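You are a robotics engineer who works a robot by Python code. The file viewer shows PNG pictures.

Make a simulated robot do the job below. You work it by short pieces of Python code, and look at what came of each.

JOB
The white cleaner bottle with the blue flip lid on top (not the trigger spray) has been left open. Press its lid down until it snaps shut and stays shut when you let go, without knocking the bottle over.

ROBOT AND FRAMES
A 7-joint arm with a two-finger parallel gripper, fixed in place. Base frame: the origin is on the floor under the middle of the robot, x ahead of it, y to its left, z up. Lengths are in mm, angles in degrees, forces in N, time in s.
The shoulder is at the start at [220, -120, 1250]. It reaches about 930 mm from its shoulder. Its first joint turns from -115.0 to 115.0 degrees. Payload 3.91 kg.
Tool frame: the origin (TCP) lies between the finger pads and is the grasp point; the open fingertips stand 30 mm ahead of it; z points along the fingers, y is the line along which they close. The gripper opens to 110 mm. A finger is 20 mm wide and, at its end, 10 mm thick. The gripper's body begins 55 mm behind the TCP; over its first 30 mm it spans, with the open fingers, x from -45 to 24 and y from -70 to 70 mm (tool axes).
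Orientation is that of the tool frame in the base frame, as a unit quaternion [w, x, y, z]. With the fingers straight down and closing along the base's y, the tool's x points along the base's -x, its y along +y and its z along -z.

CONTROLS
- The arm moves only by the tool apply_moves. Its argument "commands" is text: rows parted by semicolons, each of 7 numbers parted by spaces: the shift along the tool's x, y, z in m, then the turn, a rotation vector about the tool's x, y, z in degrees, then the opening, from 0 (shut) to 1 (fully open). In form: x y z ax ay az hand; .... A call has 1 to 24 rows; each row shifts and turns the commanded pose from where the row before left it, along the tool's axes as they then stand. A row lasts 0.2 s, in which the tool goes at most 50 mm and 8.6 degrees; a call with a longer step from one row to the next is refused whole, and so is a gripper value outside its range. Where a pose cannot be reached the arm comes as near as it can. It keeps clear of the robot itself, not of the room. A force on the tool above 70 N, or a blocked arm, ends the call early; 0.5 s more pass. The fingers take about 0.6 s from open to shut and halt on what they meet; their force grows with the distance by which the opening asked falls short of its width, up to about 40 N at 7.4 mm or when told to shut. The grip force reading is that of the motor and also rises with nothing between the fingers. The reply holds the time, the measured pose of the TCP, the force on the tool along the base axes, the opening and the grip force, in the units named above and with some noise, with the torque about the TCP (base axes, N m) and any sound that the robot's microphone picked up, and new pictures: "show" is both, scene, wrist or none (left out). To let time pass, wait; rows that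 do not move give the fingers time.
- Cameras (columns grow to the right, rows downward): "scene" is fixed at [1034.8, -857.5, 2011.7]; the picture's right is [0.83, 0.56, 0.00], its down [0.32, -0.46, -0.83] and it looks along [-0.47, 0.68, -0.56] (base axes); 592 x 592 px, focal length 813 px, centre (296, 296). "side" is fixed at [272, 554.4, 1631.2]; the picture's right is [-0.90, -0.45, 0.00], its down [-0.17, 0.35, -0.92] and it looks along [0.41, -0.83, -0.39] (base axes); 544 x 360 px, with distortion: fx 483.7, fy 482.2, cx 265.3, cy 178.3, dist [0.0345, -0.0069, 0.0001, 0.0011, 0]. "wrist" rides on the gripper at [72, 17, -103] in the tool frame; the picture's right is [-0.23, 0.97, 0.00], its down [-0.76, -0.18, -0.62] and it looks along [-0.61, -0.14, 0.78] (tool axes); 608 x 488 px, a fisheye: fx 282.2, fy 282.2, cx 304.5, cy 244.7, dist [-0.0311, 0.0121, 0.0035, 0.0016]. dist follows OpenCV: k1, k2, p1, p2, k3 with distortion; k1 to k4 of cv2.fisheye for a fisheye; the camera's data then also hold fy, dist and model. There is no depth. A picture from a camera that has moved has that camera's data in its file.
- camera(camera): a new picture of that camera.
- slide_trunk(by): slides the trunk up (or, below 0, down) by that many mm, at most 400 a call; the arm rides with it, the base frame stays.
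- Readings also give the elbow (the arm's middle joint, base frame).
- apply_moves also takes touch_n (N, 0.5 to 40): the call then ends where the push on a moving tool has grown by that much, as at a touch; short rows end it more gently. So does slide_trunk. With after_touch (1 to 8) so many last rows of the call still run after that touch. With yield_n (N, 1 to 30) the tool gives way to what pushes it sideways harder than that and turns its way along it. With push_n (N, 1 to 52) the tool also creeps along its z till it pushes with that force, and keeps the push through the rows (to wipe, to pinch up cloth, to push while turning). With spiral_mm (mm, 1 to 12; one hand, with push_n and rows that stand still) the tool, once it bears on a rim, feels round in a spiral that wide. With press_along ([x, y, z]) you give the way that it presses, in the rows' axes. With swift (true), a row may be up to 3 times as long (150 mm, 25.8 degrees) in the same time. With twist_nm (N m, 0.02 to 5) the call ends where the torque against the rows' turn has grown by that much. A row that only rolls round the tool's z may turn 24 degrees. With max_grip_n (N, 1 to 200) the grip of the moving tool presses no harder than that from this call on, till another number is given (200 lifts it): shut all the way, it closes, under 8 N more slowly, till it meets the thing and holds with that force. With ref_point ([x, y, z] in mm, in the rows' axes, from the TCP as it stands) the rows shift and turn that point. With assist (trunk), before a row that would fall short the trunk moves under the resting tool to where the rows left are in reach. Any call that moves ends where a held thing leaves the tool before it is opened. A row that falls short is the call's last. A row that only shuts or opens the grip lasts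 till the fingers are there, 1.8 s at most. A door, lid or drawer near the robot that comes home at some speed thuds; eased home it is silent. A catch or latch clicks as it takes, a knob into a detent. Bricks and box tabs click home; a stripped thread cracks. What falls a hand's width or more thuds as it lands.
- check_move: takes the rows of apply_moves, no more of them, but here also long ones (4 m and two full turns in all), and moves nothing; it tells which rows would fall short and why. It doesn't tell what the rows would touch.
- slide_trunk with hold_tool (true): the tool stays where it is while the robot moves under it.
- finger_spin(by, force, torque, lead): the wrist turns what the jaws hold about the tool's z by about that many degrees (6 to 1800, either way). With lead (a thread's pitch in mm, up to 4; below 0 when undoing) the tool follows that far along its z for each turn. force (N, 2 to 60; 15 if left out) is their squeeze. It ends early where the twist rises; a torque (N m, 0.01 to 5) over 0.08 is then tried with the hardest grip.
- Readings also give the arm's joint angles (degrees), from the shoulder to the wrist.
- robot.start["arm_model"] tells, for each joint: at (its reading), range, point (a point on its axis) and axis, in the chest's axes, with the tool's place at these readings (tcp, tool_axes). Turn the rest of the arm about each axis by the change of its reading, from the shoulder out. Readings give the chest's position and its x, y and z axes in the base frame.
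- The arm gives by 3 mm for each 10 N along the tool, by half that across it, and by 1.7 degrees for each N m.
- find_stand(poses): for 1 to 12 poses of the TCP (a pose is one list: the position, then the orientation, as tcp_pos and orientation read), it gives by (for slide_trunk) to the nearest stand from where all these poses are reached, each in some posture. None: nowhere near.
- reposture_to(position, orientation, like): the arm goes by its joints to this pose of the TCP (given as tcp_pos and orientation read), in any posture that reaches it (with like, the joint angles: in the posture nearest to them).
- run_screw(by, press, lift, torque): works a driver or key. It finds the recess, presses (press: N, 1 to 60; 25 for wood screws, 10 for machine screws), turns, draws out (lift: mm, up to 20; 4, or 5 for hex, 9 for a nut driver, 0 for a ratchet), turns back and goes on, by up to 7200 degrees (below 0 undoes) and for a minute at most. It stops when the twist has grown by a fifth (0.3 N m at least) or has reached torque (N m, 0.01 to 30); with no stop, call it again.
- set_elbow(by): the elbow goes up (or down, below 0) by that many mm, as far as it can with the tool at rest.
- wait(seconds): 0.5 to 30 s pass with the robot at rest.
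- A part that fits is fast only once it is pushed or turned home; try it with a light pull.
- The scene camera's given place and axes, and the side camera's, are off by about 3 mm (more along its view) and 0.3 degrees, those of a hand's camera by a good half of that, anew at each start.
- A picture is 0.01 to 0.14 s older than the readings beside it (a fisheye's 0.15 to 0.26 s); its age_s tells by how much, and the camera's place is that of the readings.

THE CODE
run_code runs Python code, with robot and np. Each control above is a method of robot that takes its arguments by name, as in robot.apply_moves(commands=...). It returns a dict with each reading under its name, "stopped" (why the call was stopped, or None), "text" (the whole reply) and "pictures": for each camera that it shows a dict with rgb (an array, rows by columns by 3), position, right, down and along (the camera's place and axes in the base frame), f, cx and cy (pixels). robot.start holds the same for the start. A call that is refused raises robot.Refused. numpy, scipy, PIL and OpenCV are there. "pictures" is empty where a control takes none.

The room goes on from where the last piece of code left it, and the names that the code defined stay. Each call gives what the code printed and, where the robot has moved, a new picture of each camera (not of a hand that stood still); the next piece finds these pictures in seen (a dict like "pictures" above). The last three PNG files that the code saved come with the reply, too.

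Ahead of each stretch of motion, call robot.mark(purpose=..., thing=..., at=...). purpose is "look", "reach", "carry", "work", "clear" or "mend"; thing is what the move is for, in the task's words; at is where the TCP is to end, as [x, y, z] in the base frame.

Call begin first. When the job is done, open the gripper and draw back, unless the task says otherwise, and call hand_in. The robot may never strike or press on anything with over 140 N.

Request:
begin()

```text
The code runs in /workdir/runs/start0.
time: 0.0
tcp_pos: [527.2, -410.4, 1439.0]
orientation: [0.0, -0.001, 1.0, 0.001]
contact_force: [-0.4, -0.5, 0.0]
wrist_torque: [0.02, -0.01, 0.04]
width: 110.0
grasp_force: 0.0
joint angles: [20.2, 7.2, -26.4, 86.6, 3.2, 87.0, -46.7]
elbow: [289.7, -164.6, 1623.8]
trunk travel left (down, up): [-825.0, 165.0]
chest position: [220.6, -0.5, 1250.3]
chest axes: [[1.0, 0.0002, -0.0007], [-0.0002, 1.0, 0.0008], [0.0007, -0.0008, 1.0]]
at 0 s; pictures: scene, wrist, side
```

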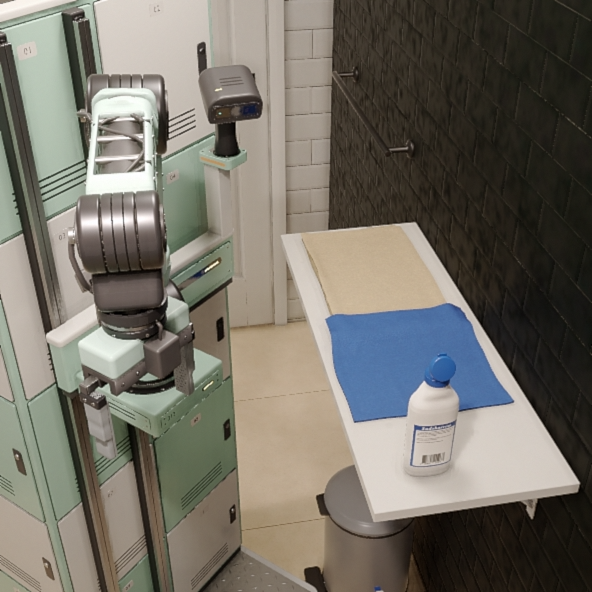

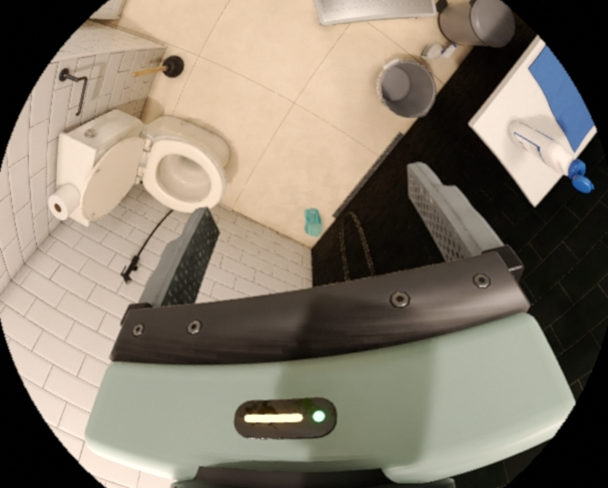

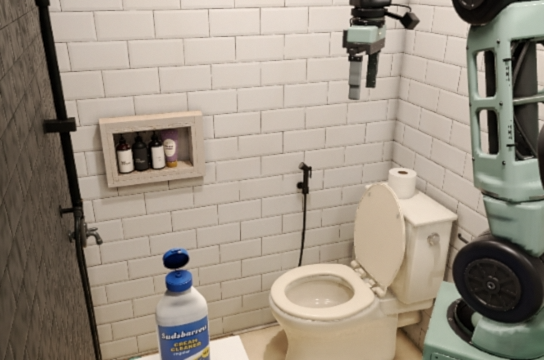

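```python
from PIL import Image
import cv2
print({k:(v if k not in('pictures','text') else None) for k,v in robot.start.items()})
P=robot.start['pictures']
for k,v in P.items():
    print(k,{a:b for a,b in v.items() if a!='rgb'}, v['rgb'].shape)
def crop(img,x0,y0,x1,y1,s,name):
    c=img[y0:y1,x0:x1]
    c=cv2.resize(c,None,fx=s,fy=s,interpolation=cv2.INTER_CUBIC)
    Image.fromarray(c).save(name)
crop(P['scene']['rgb'],390,340,490,490,7,'a.png')
crop(P['side']['rgb'],135,235,235,360,8,'b.png')
crop(P['wrist']['rgb'],490,100,608,220,8,'c.png')
```

```text
{'stopped': None, 'text': None, 'time': 0.0, 'tcp_pos': [527.2, -410.4, 1439.0], 'orientation': [0.0, -0.001, 1.0, 0.001], 'contact_force': [-0.4, -0.5, 0.0], 'wrist_torque': [0.02, -0.01, 0.04], 'width': 110.0, 'grasp_force': 0.0, 'joint angles': [20.2, 7.2, -26.4, 86.6, 3.2, 87.0, -46.7], 'elbow': [289.7, -164.6, 1623.8], 'trunk travel left (down, up)': [-825.0, 165.0], 'chest position': [220.6, -0.5, 1250.3], 'chest axes': [[1.0, 0.0002, -0.0007], [-0.0002, 1.0, 0.0008], [0.0007, -0.0008, 1.0]], 'pictures': None, 'arm_model': {'at': [20.2, 7.18, -26.45, 86.58, 3.19, 86.98, -46.68], 'range': [[-112.0, 112.0], [-18.0, 155.0], [-147.0, 147.0], [2.0, 147.0], [-164.0, 164.0], [-115.0, 115.0], [-172.0, 172.0]], 'point': [[-0.8, -119.1, -99.5], [-0.9, -119.0, 0.5], [12.4, -123.8, 114.1], [69.4, -162.7, 374.9], [146.6, -241.3, 407.2], [304.4, -408.4, 395.4], [304.4, -408.5, 325.4]], 'axis': [[0.0007, -0.0008, -1.0], [0.3453, 0.9385, -0.0005], [0.1166, -0.0424, 0.9923], [0.7239, 0.6876, -0.0557], [0.6857, -0.726, -0.0514], [0.727, 0.6866, -0.0002], [0.0008, -0.0011, -1.0]], 'slides': [False, False, False, False, False, False, False], 'tcp': [304.5, -408.6, 190.4], 'tool_axes': [[-1.0, -0.0007, -0.0008], [-0.0007, 1.0, -0.0011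], [0.0008, -0.0011, -1.0]]}}
scene {'position': array([1034.8, -857.5, 2011.7]), 'right': array([0.8254, 0.5645, 0.    ]), 'down': array([ 0.3164, -0.4627, -0.8281]), 'along': array([-0.4675,  0.6836, -0.5605]), 'f': 813.3, 'cx': 296.0, 'cy': 296.0, 'age_s': 0.057} (592, 592, 3)
wrist {'position': array([ 455.2, -393.3, 1543.1]), 'right': array([2.245e-01, 9.744e-01, 5.000e-04]), 'down': array([ 0.763 , -0.1761,  0.6219]), 'along': array([ 0.6061, -0.1393, -0.7831]), 'f': 282.2, 'cx': 304.5, 'cy': 244.7, 'fy': 282.2, 'dist': array([-0.0311,  0.0121,  0.0035,  0.0016]), 'model': 'fisheye', 'age_s': 0.167} (488, 608, 3)
side {'position': array([ 272. ,  554.4, 1631.2]), 'right': array([-0.8955, -0.4451,  0.    ]), 'down': array([-0.1722,  0.3464, -0.9222]), 'along': array([ 0.4104, -0.8258, -0.3868]), 'f': 483.7, 'cx': 265.3, 'cy': 178.3, 'fy': 482.2, 'dist': array([ 0.0345, -0.0069,  0.0001,  0.0011,  0.    ]), 'model': 'radial', 'age_s': 0.065} (360, 544, 3)
at 0 s; pictures: a.png, b.png, c.png
```

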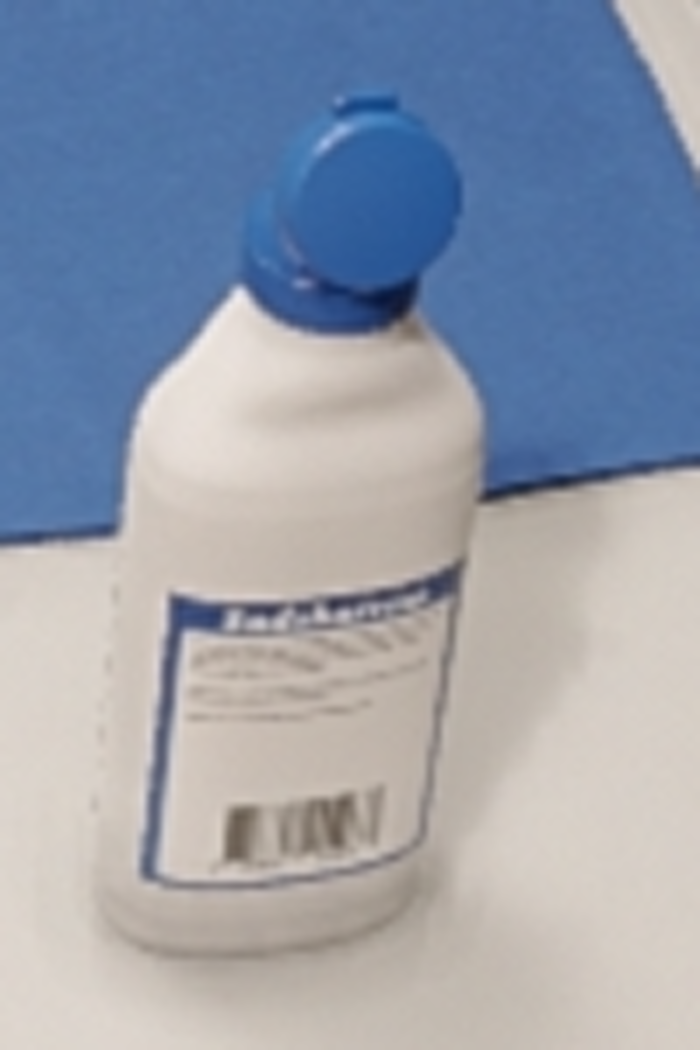

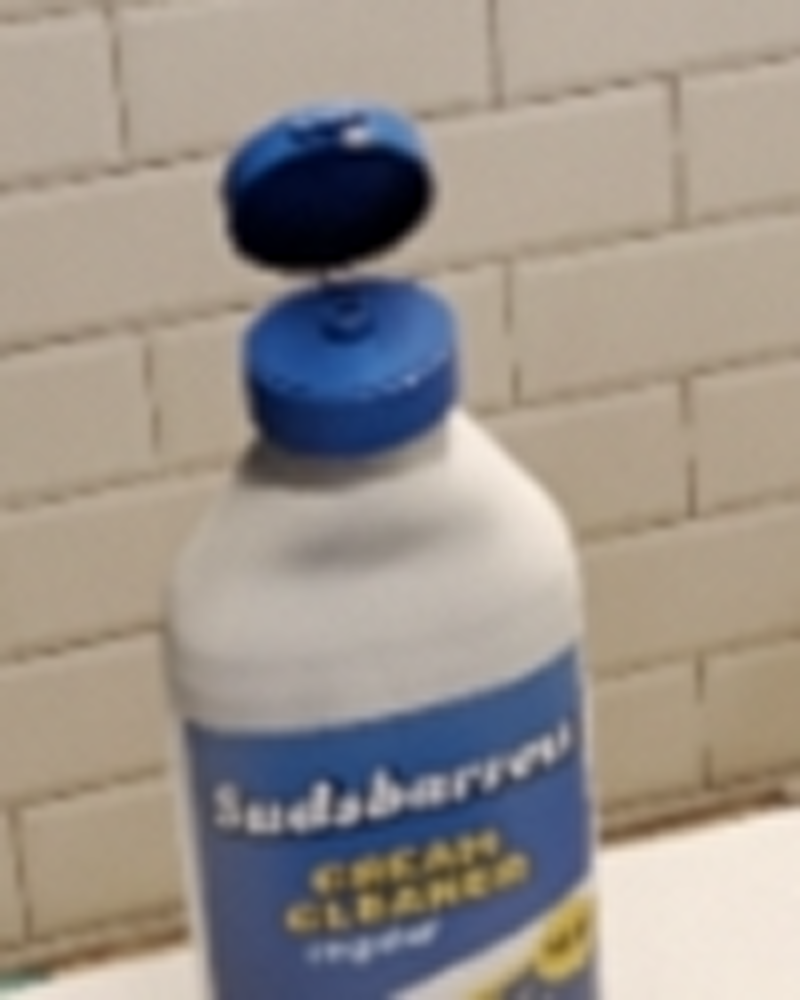

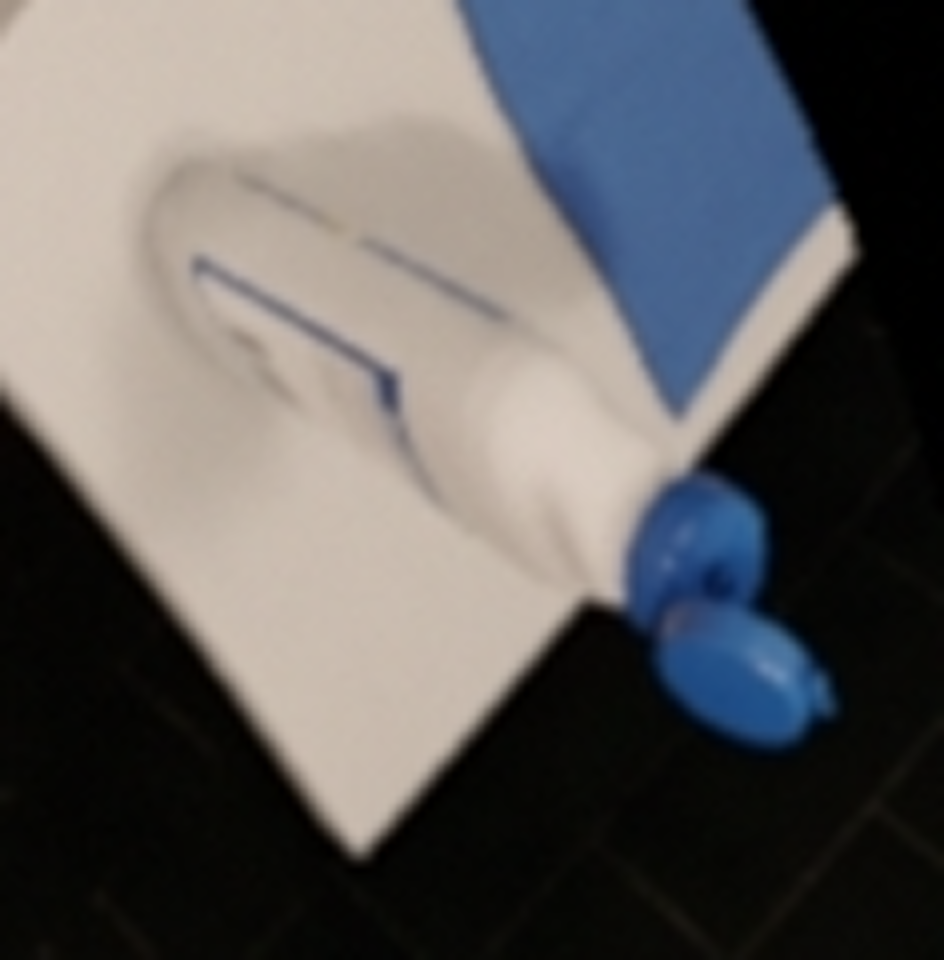

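```python
def ray(c,u,v):
    fy=c.get('fy',c['f'])
    m=c.get('model')
    K=np.array([[c['f'],0,c['cx']],[0,fy,c['cy']],[0,0,1.]])
    pt=np.array([[[u,v]]],float)
    if m=='fisheye':
        x,y=(u-c['cx'])/c['f'],(v-c['cy'])/fy
        td=np.hypot(x,y); k=c['dist']; t=td
        for _ in range(30):
            t=td/(1+k[0]*t**2+k[1]*t**4+k[2]*t**6+k[3]*t**8)
        d=np.array([x/td*np.sin(t),y/td*np.sin(t),np.cos(t)])
    elif m=='radial':
        x,y=cv2.undistortPoints(pt,K,np.array(c['dist']))[0,0]; d=np.array([x,y,1])
    else:
        d=np.array([(u-c['cx'])/c['f'],(v-c['cy'])/fy,1])
    d=d[0]*np.array(c['right'])+d[1]*np.array(c['down'])+d[2]*np.array(c['along'])
    return np.array(c['position'],float),d/np.linalg.norm(d)
def proj(c,X):
    X=np.atleast_2d(X)-np.array(c['position'])
    x,y,z=X@np.array(c['right']),X@np.array(c['down']),X@np.array(c['along'])
    fy=c.get('fy',c['f']); m=c.get('model')
    if m=='fisheye':
        r=np.hypot(x,y); t=np.arctan2(r,z); k=c['dist']
        td=t*(1+k[0]*t**2+k[1]*t**4+k[2]*t**6+k[3]*t**8)
        a,b=x/r*td,y/r*td
    elif m=='radial':
        a,b=x/z,y/z; k1,k2,p1,p2,k3=c['dist']; r2=a*a+b*b; q=1+k1*r2+k2*r2**2+k3*r2**3
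        a,b=a*q+2*p1*a*b+p2*(r2+2*a*a), b*q+p1*(r2+2*b*b)+2*p2*a*b
    else: a,b=x/z,y/z
    return np.stack([c['f']*a+c['cx'],fy*b+c['cy']],1)
def tri(obs):
    A=np.zeros((3,3));b=np.zeros(3);R=[]
    for c,u,v in obs:
        o,d=ray(c,u,v);M=np.eye(3)-np.outer(d,d);A+=M;b+=M@o;R.append((o,M))
    X=np.linalg.solve(A,b)
    return X.round(1),[round(float(np.linalg.norm(M@(X-o))),1) for o,M in R]
S,D,W=P['scene'],P['side'],P['wrist']
def s(x,y):return (S,390+(x+.5)/7-.5,340+(y+.5)/7-.5)
def d(x,y):return (D,135+(x+.5)/8-.5,235+(y+.5)/8-.5)
def w(x,y):return (W,490+(x+.5)/8-.5,100+(y+.5)/8-.5)
print('tab',tri([s(367,100),d(325,130),w(825,695)]))
print('lid c',tri([s(370,190),d(328,188),w(738,675)]))
print('spout',tri([d(347,315),w(718,580)]))
print('cap c',tri([s(330,255),d(352,365),w(697,555)]))
print('corner near right',tri([(S,579,485),w(360,862)]))
print('corner near left',tri([(S,373,514),(W,469,124)]))
print('cloth corner',tri([(S,514,402),w(680,420)]))
# average several pictures for less grain
AV={}
for cam in ['scene','side','wrist']:
    ims=[robot.camera(camera=cam)['pictures'][cam] for i in range(6)]
    AV[cam]=dict(ims[0]); AV[cam]['rgb']=np.mean([i['rgb'] for i in ims],0).astype(np.uint8)
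    print(cam,[i['position'] for i in ims[:2]])
crop(AV['scene']['rgb'],415,345,470,400,16,'a.png')
crop(AV['side']['rgb'],150,242,205,297,16,'b.png')
crop(AV['wrist']['rgb'],555,150,605,200,16,'c.png')
```

```text
tab (array([ 666.5,   63.9, 1255.6]), [5.4, 2.8, 4.2])
lid c (array([ 672.5,   56.4, 1236.7]), [4.8, 2.9, 3.8])
spout (array([ 657.6,   66.3, 1219.4]), [2.5, 2.5])
cap c (array([ 660.3,   67.8, 1206.8]), [5.8, 3.3, 5.6])
corner near right (array([890.5, 187.8, 997.8]), [3.5, 3.5])
corner near left (array([637. , -61.1, 989.7]), [3.5, 3.5])
cloth corner (array([722.6, 322.6, 997.6]), [3.2, 3.2])
scene [array([1034.8, -857.5, 2011.7]), array([1034.8, -857.5, 2011.7])]
side [array([ 272. ,  554.4, 1631.2]), array([ 272. ,  554.4, 1631.2])]
wrist [array([ 455.2, -393.3, 1543.1]), array([ 455.2, -393.3, 1543.1])]
at 0 s; pictures: a.png, b.png, c.png
```

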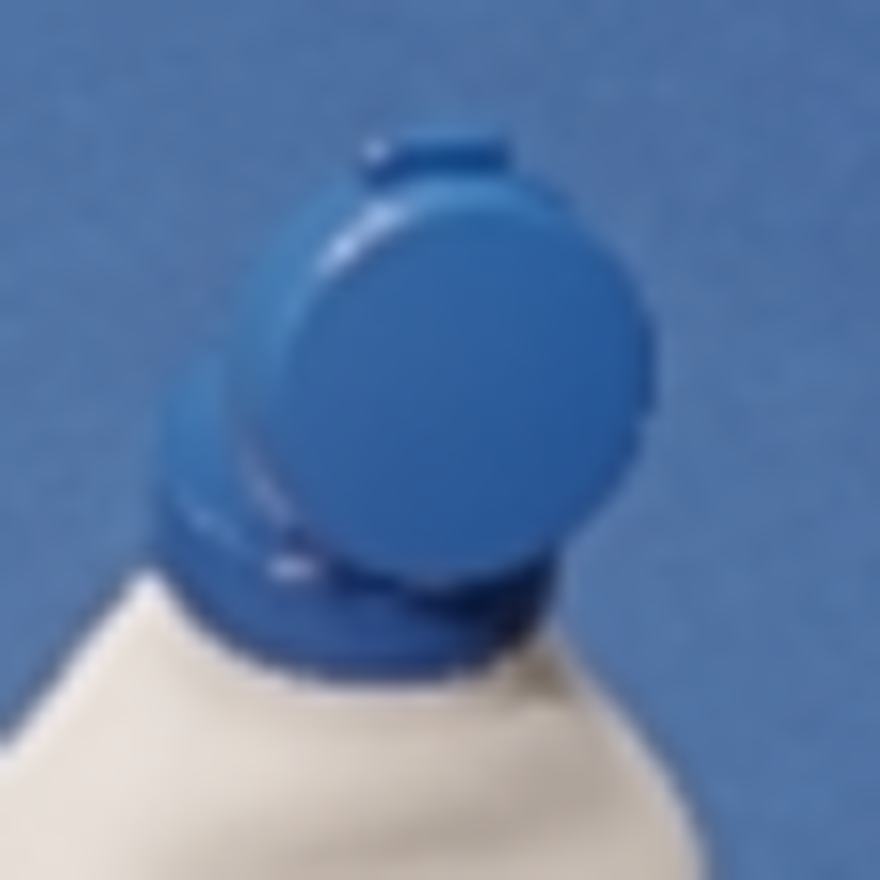

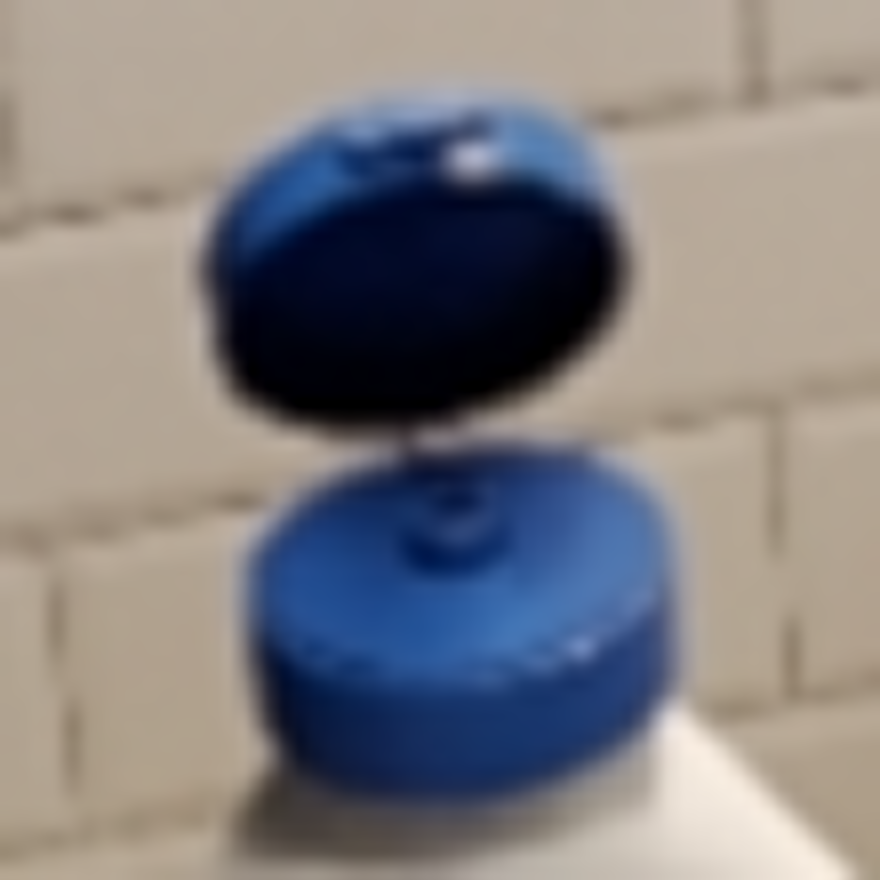

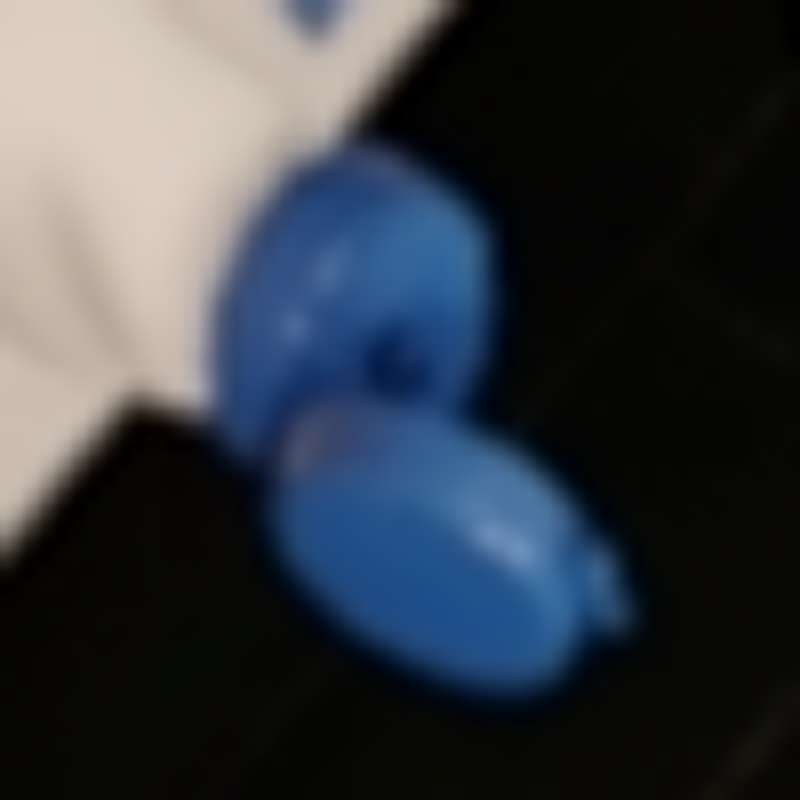

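```python
from scipy.optimize import least_squares
from scipy.spatial import ConvexHull
def cv(pts,x0,y0,sc): return (np.array(pts,float)+.5)/sc-.5+[x0,y0]
obs={
 'scene':dict(lid=cv([(232,370),(245,290),(290,220),(345,180),(560,200),(620,260),(655,350),(645,440),(600,510),(540,560),(440,588),(340,565),(265,490)],415,345,16),
              cap=cv([(160,420),(185,365),(155,500),(165,570),(215,635),(300,678),(400,685),(490,665),(545,615),(557,560)],415,345,16),
              face=cv([(285,390),(305,300),(370,230),(460,198),(560,220),(655,350),(600,510),(440,586),(330,530)],415,345,16),
              tab=cv([(437,145)],415,345,16)),
 'side':dict(lid=cv([(203,270),(235,190),(310,128),(420,92),(520,100),(590,150),(630,260),(600,330),(520,395),(420,430),(330,435),(250,405),(215,345)],150,242,16),
             cap=cv([(247,590),(275,530),(350,475),(520,440),(610,460),(670,520),(682,620),(672,700),(610,755),(520,795),(430,805),(330,785),(270,740),(255,670)],150,242,16),
             rim=cv([(235,280),(290,225),(380,188),(480,180),(570,200),(625,260),(520,395),(330,435),(235,380)],150,242,16),
             top=cv([(255,600),(300,655),(400,688),(500,682),(590,645),(660,585),(660,520),(520,442),(350,477)],150,242,16),
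             tab=cv([(420,140)],150,242,16)),
 'wrist':dict(lid=cv([(268,500),(285,430),(340,398),(430,405),(520,450),(575,510),(583,650),(550,690),(490,700),(400,670),(320,605),(275,545)],555,150,16),
              cap=cv([(210,360),(220,280),(260,200),(320,152),(370,143),(440,175),(488,225),(497,300),(485,380),(225,450)],555,150,16),
              face=cv([(275,520),(320,480),(400,485),(490,540),(550,620),(540,680),(400,668),(320,603)],555,150,16),
              tab=cv([(612,590)],555,150,16))}
aa=np.linspace(0,2*np.pi,72,endpoint=False)
def model(p):
    cx,cy,zt,R,h,phi,th,t,rh,zh,tl,tz=p[:12]
    f=np.array([np.cos(phi),np.sin(phi),0]);l=np.array([-f[1],f[0],0]);z=np.array([0,0,1.])
    C=np.array([cx,cy,zt])
    circ=lambda c,a,b,R:c+R*(np.cos(aa)[:,None]*a+np.sin(aa)[:,None]*b)
    H=C-rh*f+zh*z
    f2=f*np.cos(th)+z*np.sin(th); n2=-f*np.sin(th)+z*np.cos(th)
    L=H+rh*f2-zh*n2
    top=circ(C,f,l,R);bot=circ(C-h*z,f,l,R);rim=circ(L,f2,l,R);face=circ(L+t*n2,f2,l,R-.5)
    return dict(cap=np.vstack([top,bot]),lid=np.vstack([rim,face]),top=top,rim=rim,face=face,tab=(L+(R+tl)*f2+tz*n2)[None],H=H,L=L,f=f)
def hd(P2,q):
    e=ConvexHull(P2).equations
    return (q@e[:,:2].T+e[:,2]).max(1)
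def res(p):
    m=model(p);r=[]
    for i,k in enumerate(obs):
        off=p[12+2*i:14+2*i]
        for part,q in obs[k].items():
            pp=proj(AV[k],m[part])+off
            r+=list((pp-q).ravel()) if part=='tab' else list(hd(pp,q))
        r+=list(off*0.3/{'scene':4.5,'side':3,'wrist':1.2}[k])
    r+=[(p[9]-0)*0.15,(p[8]-p[3]-1)*0.15]
    return np.array(r)
p0=[660,67,1214,19,16,np.radians(120),np.radians(75),9,20,0,3,2]+[0]*6
o=least_squares(res,p0);p=o.x
print(p.round(2),np.degrees(p[5:7]),np.sqrt(np.mean(o.fun**2)))
cov=np.linalg.inv(o.jac.T@o.jac)*0.3**2; print(np.sqrt(np.diag(cov)).round(2))
m=model(p);print(m['H'],m['L'],m['f'])
for i,(k,(x0,y0,n),fn) in enumerate(zip(obs,[(415,345,55),(150,242,55),(555,150,50)],'abc')):
    c=cv2.resize(AV[k]['rgb'][y0:y0+n,x0:x0+n],None,fx=16,fy=16,interpolation=cv2.INTER_CUBIC)
    for part in ['cap','lid','tab']:
        for q in (proj(AV[k],m[part])+p[12+2*i:14+2*i]-[x0,y0]+.5)*16: cv2.circle(c,(int(q[0]),int(q[1])),2,(255,255,0),-1)
    Image.fromarray(c).save(fn+'.png')
```

```text
[ 6.50960e+02  5.77000e+01  1.22098e+03  1.95600e+01  1.35900e+01
  2.35000e+00  1.18000e+00  1.04600e+01  2.10900e+01  6.10000e-01
  2.72000e+00  3.62000e+00  1.13500e+01  4.55000e+00 -7.91000e+00
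  4.19000e+00  6.60000e-01  6.40000e-01] [134.4407317   67.86842995] 0.3591716216411954
[1.79 1.86 2.08 0.07 0.27 0.01 0.01 0.26 0.21 0.26 0.36 0.45 1.27 1.34
 1.32 1.28 0.98 0.92]
[ 665.72165151   42.64722976 1221.58839409] [ 659.76421706   48.7221163  1240.89288878] [-0.70017108  0.71397511  0.        ]
at 0 s; pictures: a.png, b.png, c.png
```

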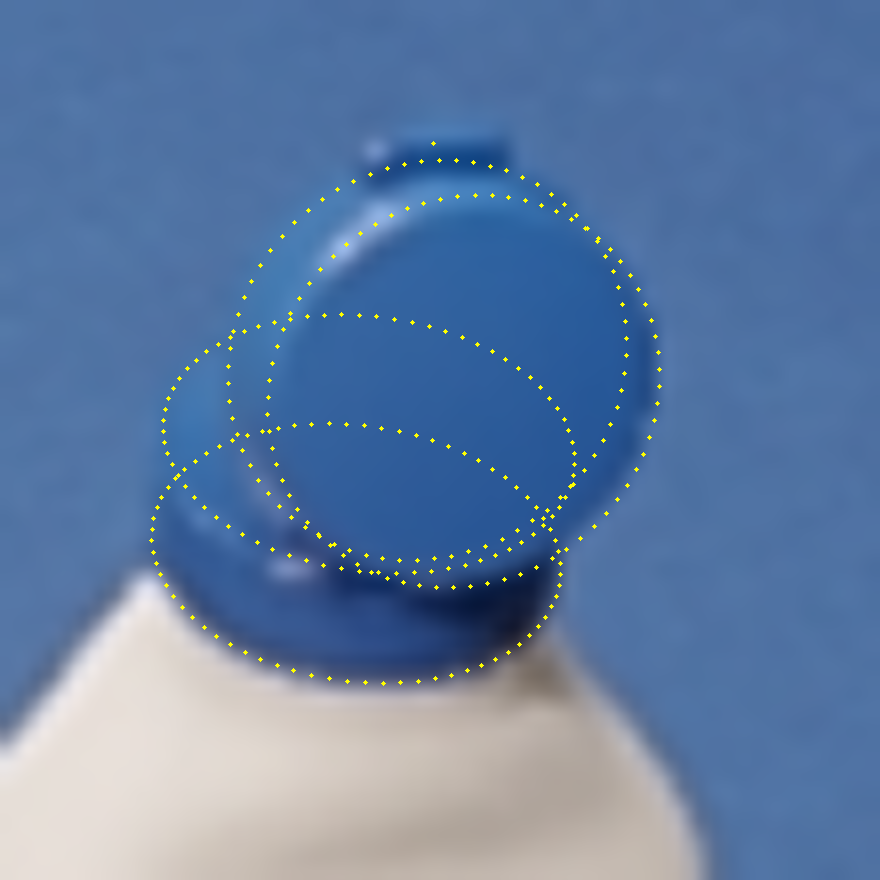

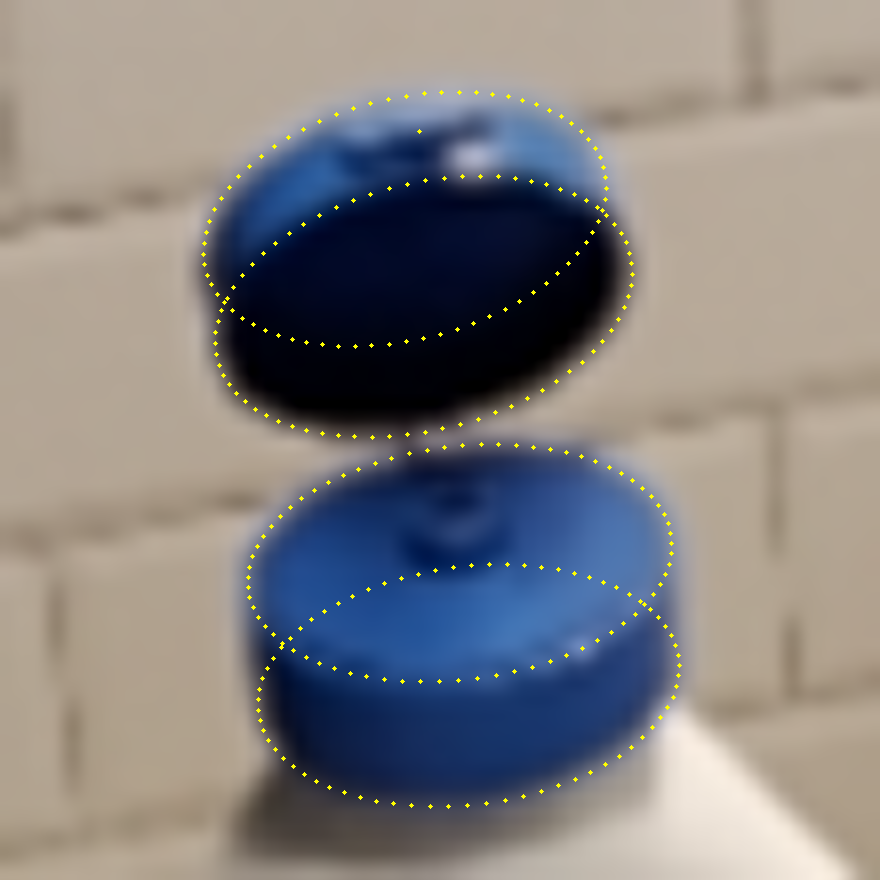

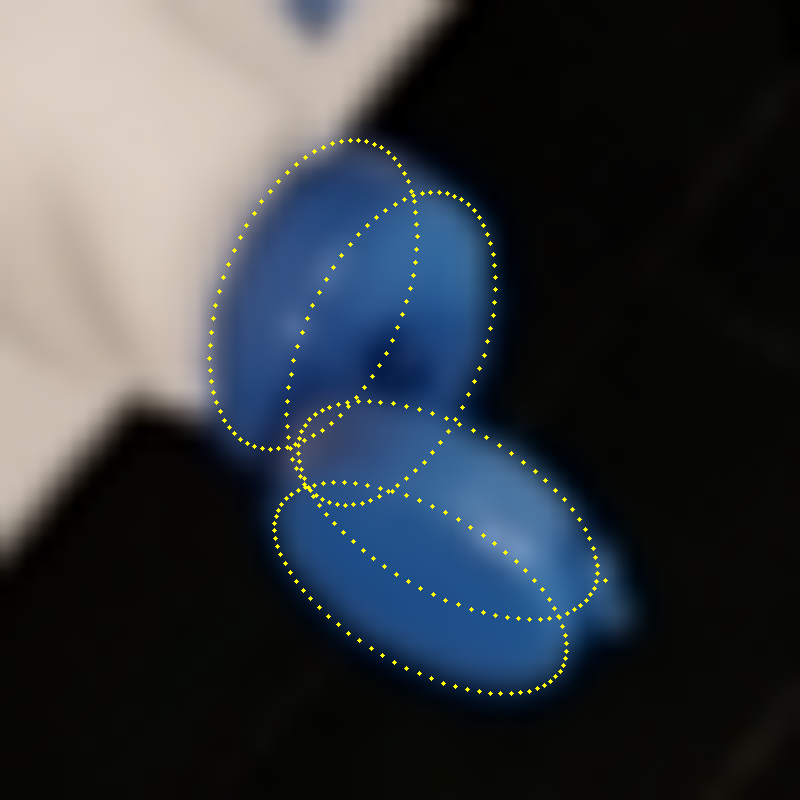

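```python
from scipy.spatial.transform import Rotation as Rot, Slerp
def Rq(q): return Rot.from_quat([q[1],q[2],q[3],q[0]])
def Rdown(az):
    x=np.array([np.cos(np.radians(az)),np.sin(np.radians(az)),0]);z=np.array([0,0,-1.])
    return Rot.from_matrix(np.stack([x,np.cross(z,x),z],1))
def rows(p0,R0,way):
    out=[];pp,RR=np.array(p0,float),R0
    for q,Rn,h in way:
        dd=RR.inv().apply(np.array(q)-pp)/1000; rv=np.degrees((RR.inv()*Rn).as_rotvec())
        out.append(' '.join('%.5f'%v for v in dd)+' '+' '.join('%.3f'%v for v in rv)+' %.3f'%h)
        pp,RR=np.array(q,float),Rn
    return '; '.join(out)
def show(r):
    print(r['text'])
f=np.array([np.cos(np.radians(134.5)),np.sin(np.radians(134.5)),0]);Z=np.array([0,0,1.])
C0=np.array([659,65,1214.]);H0=C0-21*f
pre=H0-28*f+(72+30)*Z
p0=np.array(robot.start['tcp_pos']);R0=Rq(robot.start['orientation']);R1=Rdown(134.5)
N=18;sl=Slerp([0,1],Rot.concatenate([R0,R1]))
c1=p0+(pre-p0)*0.4+np.array([10,0,35]);c2=pre-70*f*0.5+np.array([-25,-50,55])
way=[]
for i in range(1,N+1):
    t=i/N;a=0.5-0.5*np.cos(np.pi*t)
    q=(1-a)**3*p0+3*(1-a)**2*a*c1+3*(1-a)*a*a*c2+a**3*pre
    way.append((q,sl(a),max(0,1-t*1.4)))
cmd=rows(p0,R0,way)
print(pre,np.round(np.linalg.norm(np.diff([p0]+[w_[0] for w_ in way],axis=0),axis=1)))
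print(robot.check_move(commands=cmd)['text'])
qq=R1.as_quat();qq=[qq[3],*qq[:3]]
print(robot.find_stand(poses=[[*pre,*qq],[*(C0+35*Z),*qq]])['text'])
crop(AV['side']['rgb'],325,0,425,110,8,'a.png')
crop(AV['scene']['rgb'],60,320,220,470,6,'b.png')
```

```text
[ 693.34455395   30.05072799 1316.        ] [ 4. 13. 21. 29. 36. 42. 45. 47. 47. 44. 40. 35. 29. 22. 17. 11.  7.  2.]
every row is in reach
by: 0.0
at 0 s; pictures: scene, wrist, side, a.png, b.png
```

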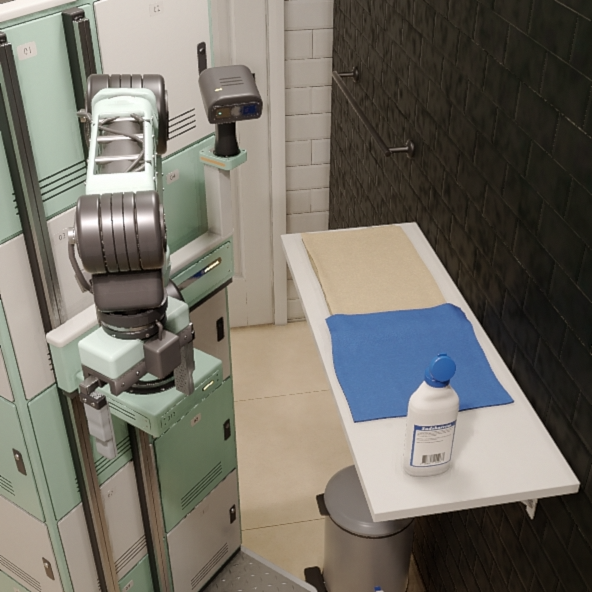

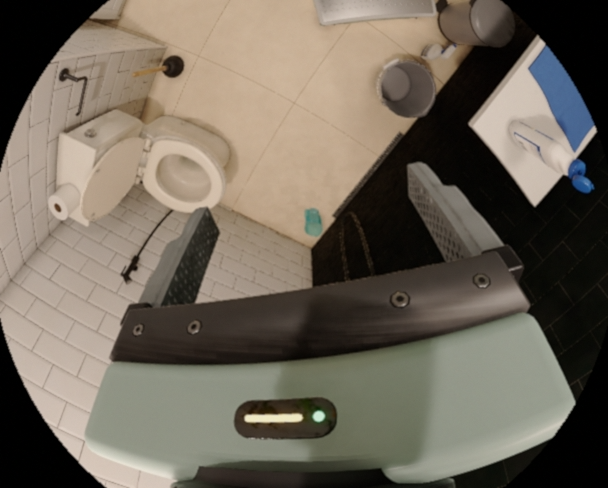

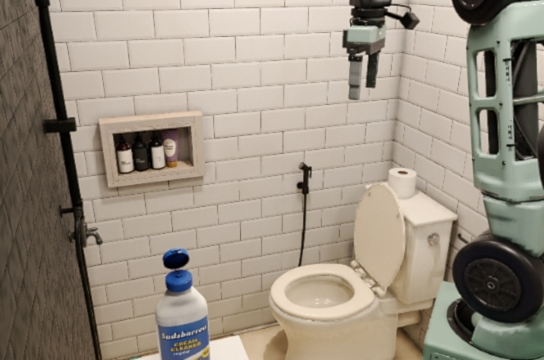

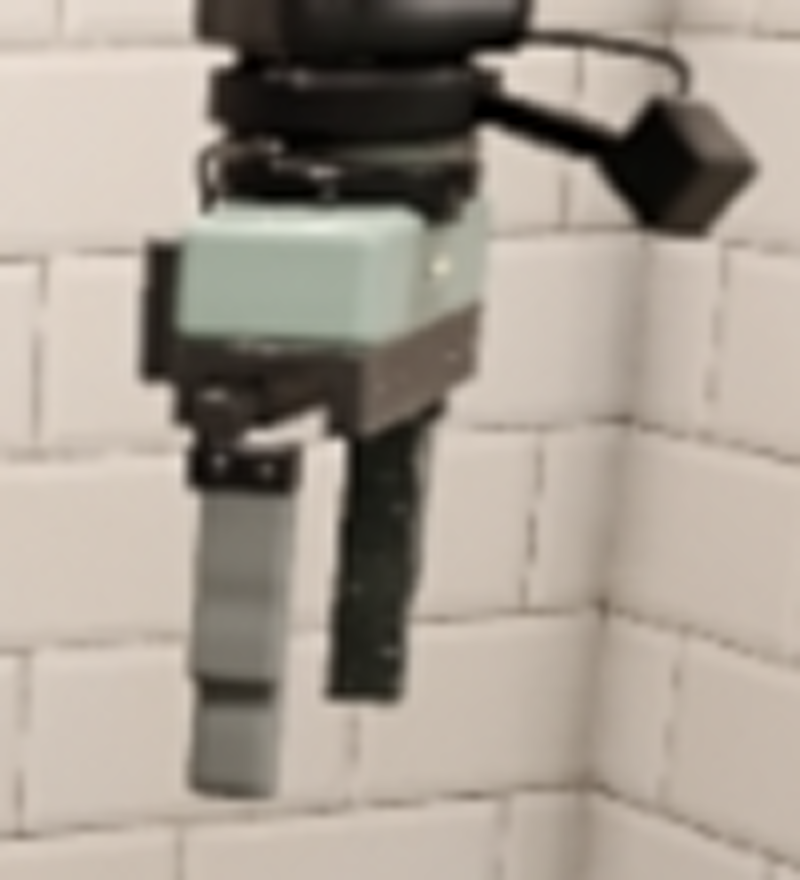

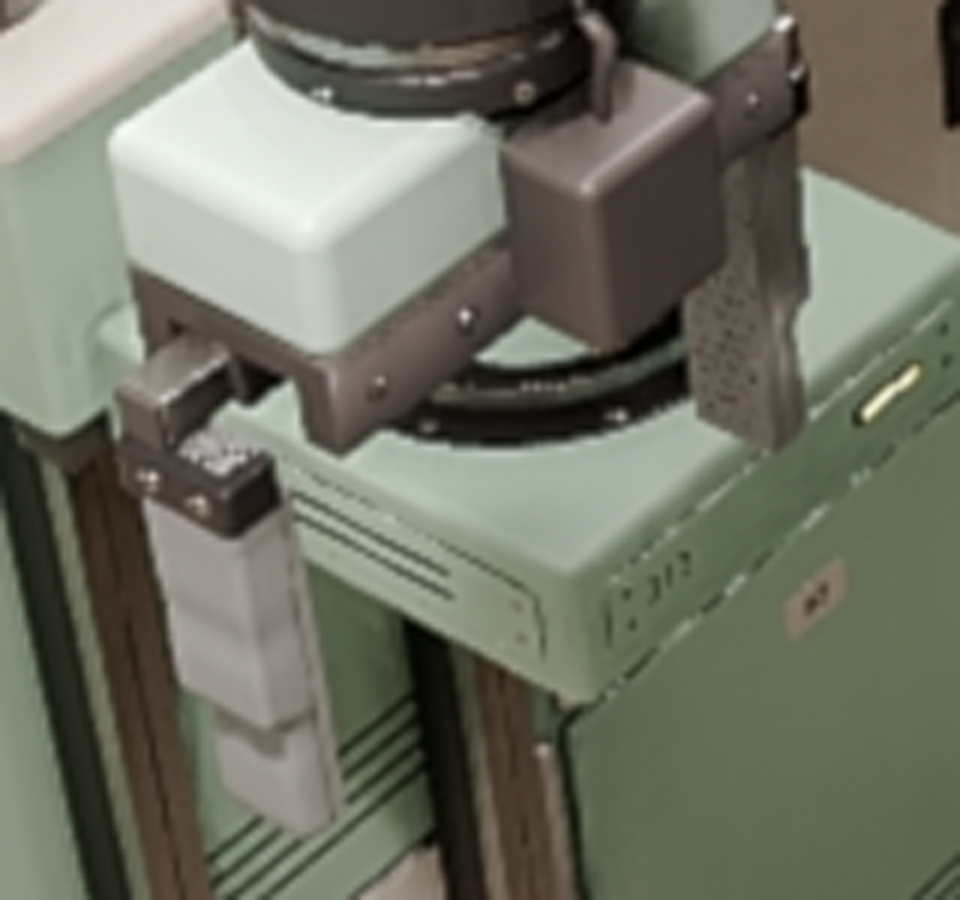

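```python
robot.mark(purpose="reach",thing="blue flip lid of the white cleaner bottle",at=[float(v) for v in pre.round(1)])
r=robot.apply_moves(commands=cmd,max_grip_n=15);show(r)
def grab(n=4):
    A={}
    for cam in ['scene','side','wrist']:
        ims=[robot.camera(camera=cam)['pictures'][cam] for i in range(n)]
        A[cam]=dict(ims[-1]); A[cam]['rgb']=np.mean([i['rgb'] for i in ims[1:]],0).astype(np.uint8)
    return A
A1=grab();r1=r
print({a:b for a,b in A1['wrist'].items() if a!='rgb'})
print(proj(A1['wrist'],C0))
crop(A1['scene']['rgb'],400,270,520,410,7,'a.png')
crop(A1['side']['rgb'],120,180,220,305,8,'b.png')
u,v=proj(A1['wrist'],C0)[0].astype(int)
crop(A1['wrist']['rgb'],u-70,max(v-50,0),u+70,max(v-50,0)+160,6,'c.png');print(u-70,max(v-50,0))
```

```text
time: 4.5
tcp_pos: [694.6, 28.7, 1313.5]
orientation: [-0.002, 0.388, 0.921, 0.001]
contact_force: [0.0, -1.1, 0.1]
wrist_torque: [0.03, -0.02, -0.01]
width: 52.8
grasp_force: 0.2
joint angles: [-20.3, 19.6, -3.7, 89.9, 1.4, 70.6, 62.0]
elbow: [376.1, -64.9, 1596.4]
joints allow a turn about the tool's z of: [120.0, -290.0]
trunk travel left (down, up): [-825.0, 165.0]
chest position: [220.6, -1.7, 1249.3]
chest axes: [[1.0, 0.0, -0.0009], [0.0, 1.0, 0.0003], [0.0009, -0.0003, 1.0]]
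{'position': array([ 654.9,   91.6, 1418.1]), 'right': array([ 0.8553,  0.5181, -0.0014]), 'down': array([ 0.406 , -0.6687,  0.6229]), 'along': array([ 0.3218, -0.5333, -0.7823]), 'f': 282.2, 'cx': 304.5, 'cy': 244.7, 'fy': 282.2, 'dist': array([-0.0311,  0.0121,  0.0035,  0.0016]), 'model': 'fisheye', 'age_s': 0.178}
[[290.20243721  90.57147471]]
220 40
at 7 s; pictures: scene, wrist, side, a.png, b.png, c.png
```

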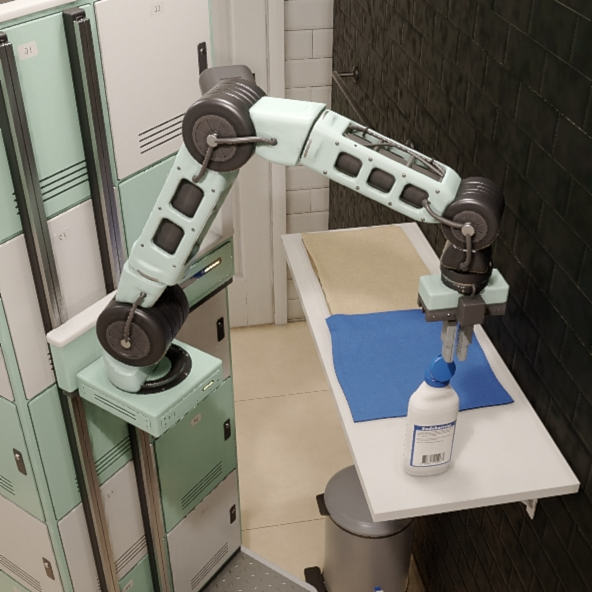

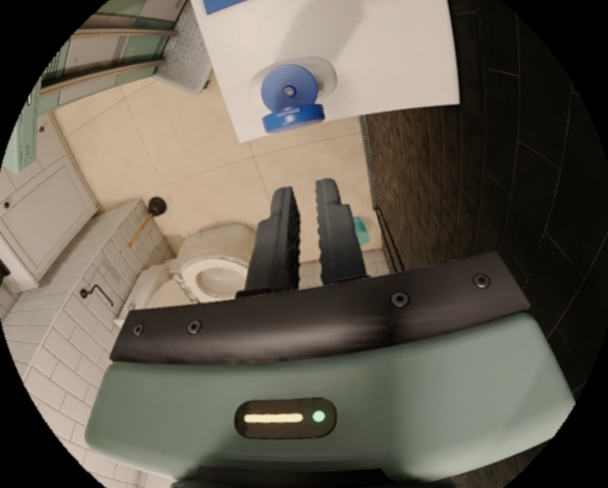

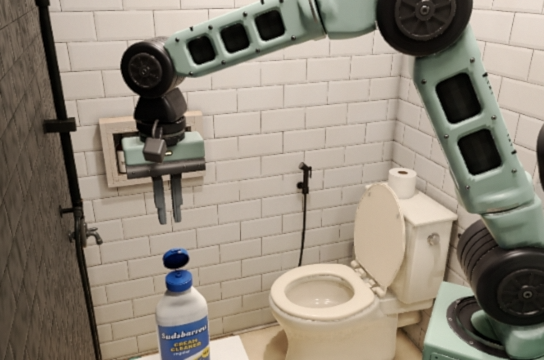

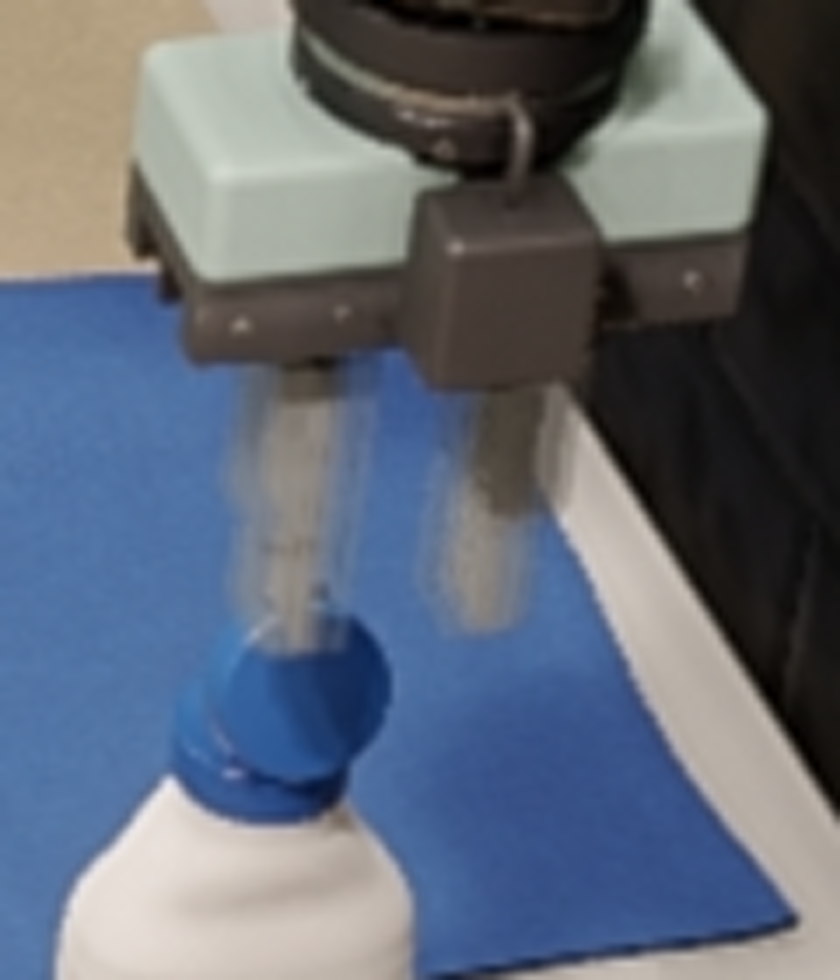

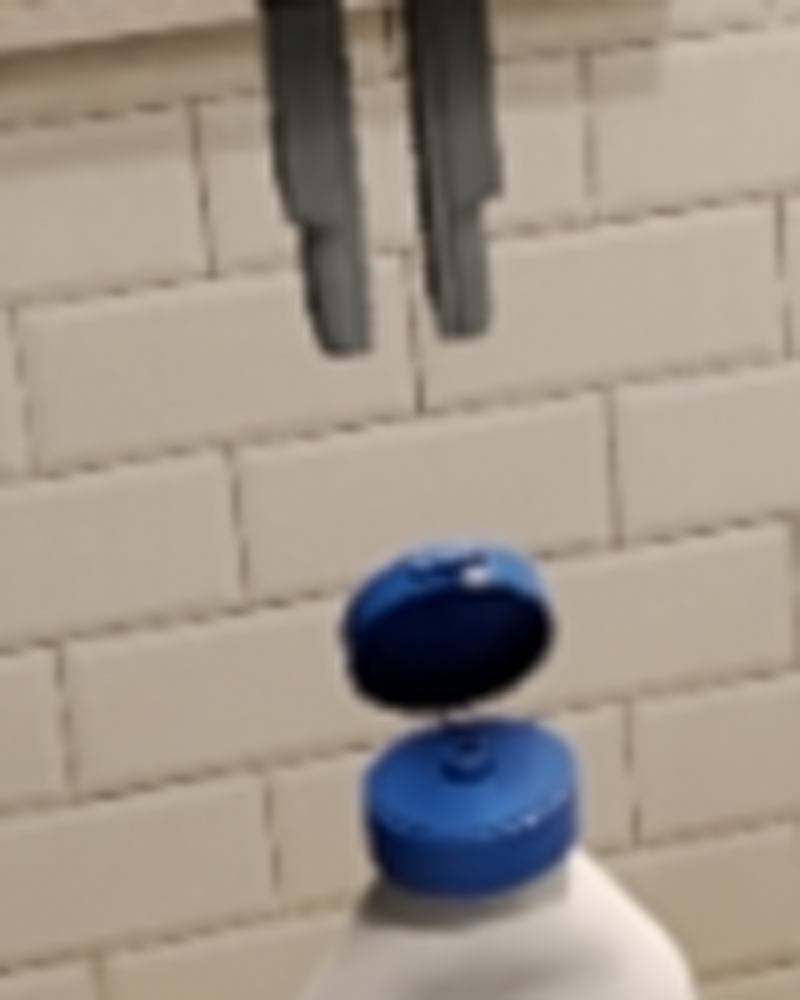

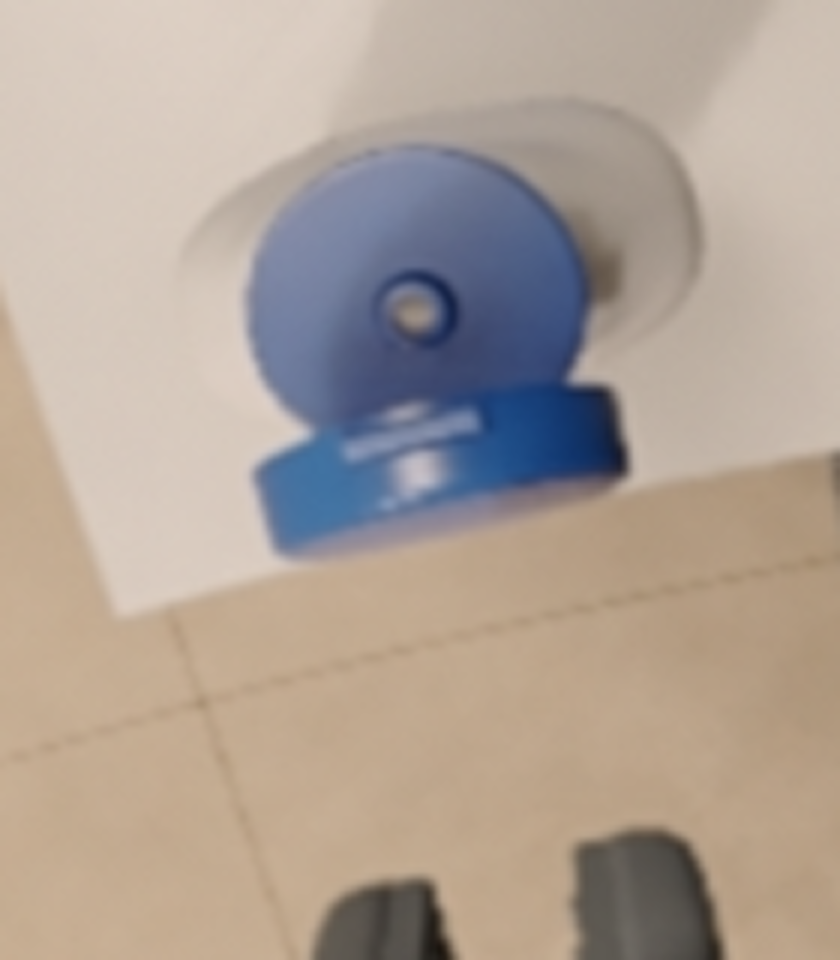

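```python
rr=robot.camera(camera='side');print(rr['text'])
A2=grab(5)
rr=robot.camera(camera='side');print(rr['text'])
def fingers(r,wd):
    R=Rq(r['orientation']);T=np.array(r['tcp_pos'])
    pts=[[x,sg*(wd/2+y),z] for x in(-10,10) for sg in(-1,1) for y in (0,10) for z in (30,)]
    return T+R.apply(pts)
rf=rr if 'tcp_pos' in rr else r1
def ov(c,x0,y0,x1,y1,sc,pts,fn):
    im=cv2.resize(c['rgb'][y0:y1,x0:x1],None,fx=sc,fy=sc,interpolation=cv2.INTER_CUBIC)
    for q in (proj(c,pts)-[x0,y0]+.5)*sc: cv2.circle(im,(int(q[0]),int(q[1])),2,(255,255,0),-1)
    Image.fromarray(im).save(fn)
F=fingers(rf,rf.get('width',0))
ov(A2['scene'],420,320,490,400,12,F,'a.png')
ov(A2['side'],140,195,210,275,12,F,'b.png')
ov(A2['wrist'],250,55,350,215,7,F,'c.png')
print({a:b for a,b in A2['wrist'].items() if a!='rgb'})
```

```text
taken
taken
{'position': array([ 654.9,   91.6, 1418.1]), 'right': array([ 0.8553,  0.5181, -0.0014]), 'down': array([ 0.406 , -0.6687,  0.6229]), 'along': array([ 0.3218, -0.5333, -0.7823]), 'f': 282.2, 'cx': 304.5, 'cy': 244.7, 'fy': 282.2, 'dist': array([-0.0311,  0.0121,  0.0035,  0.0016]), 'model': 'fisheye', 'age_s': 0.178}
at 7 s; pictures: a.png, b.png, c.png
```

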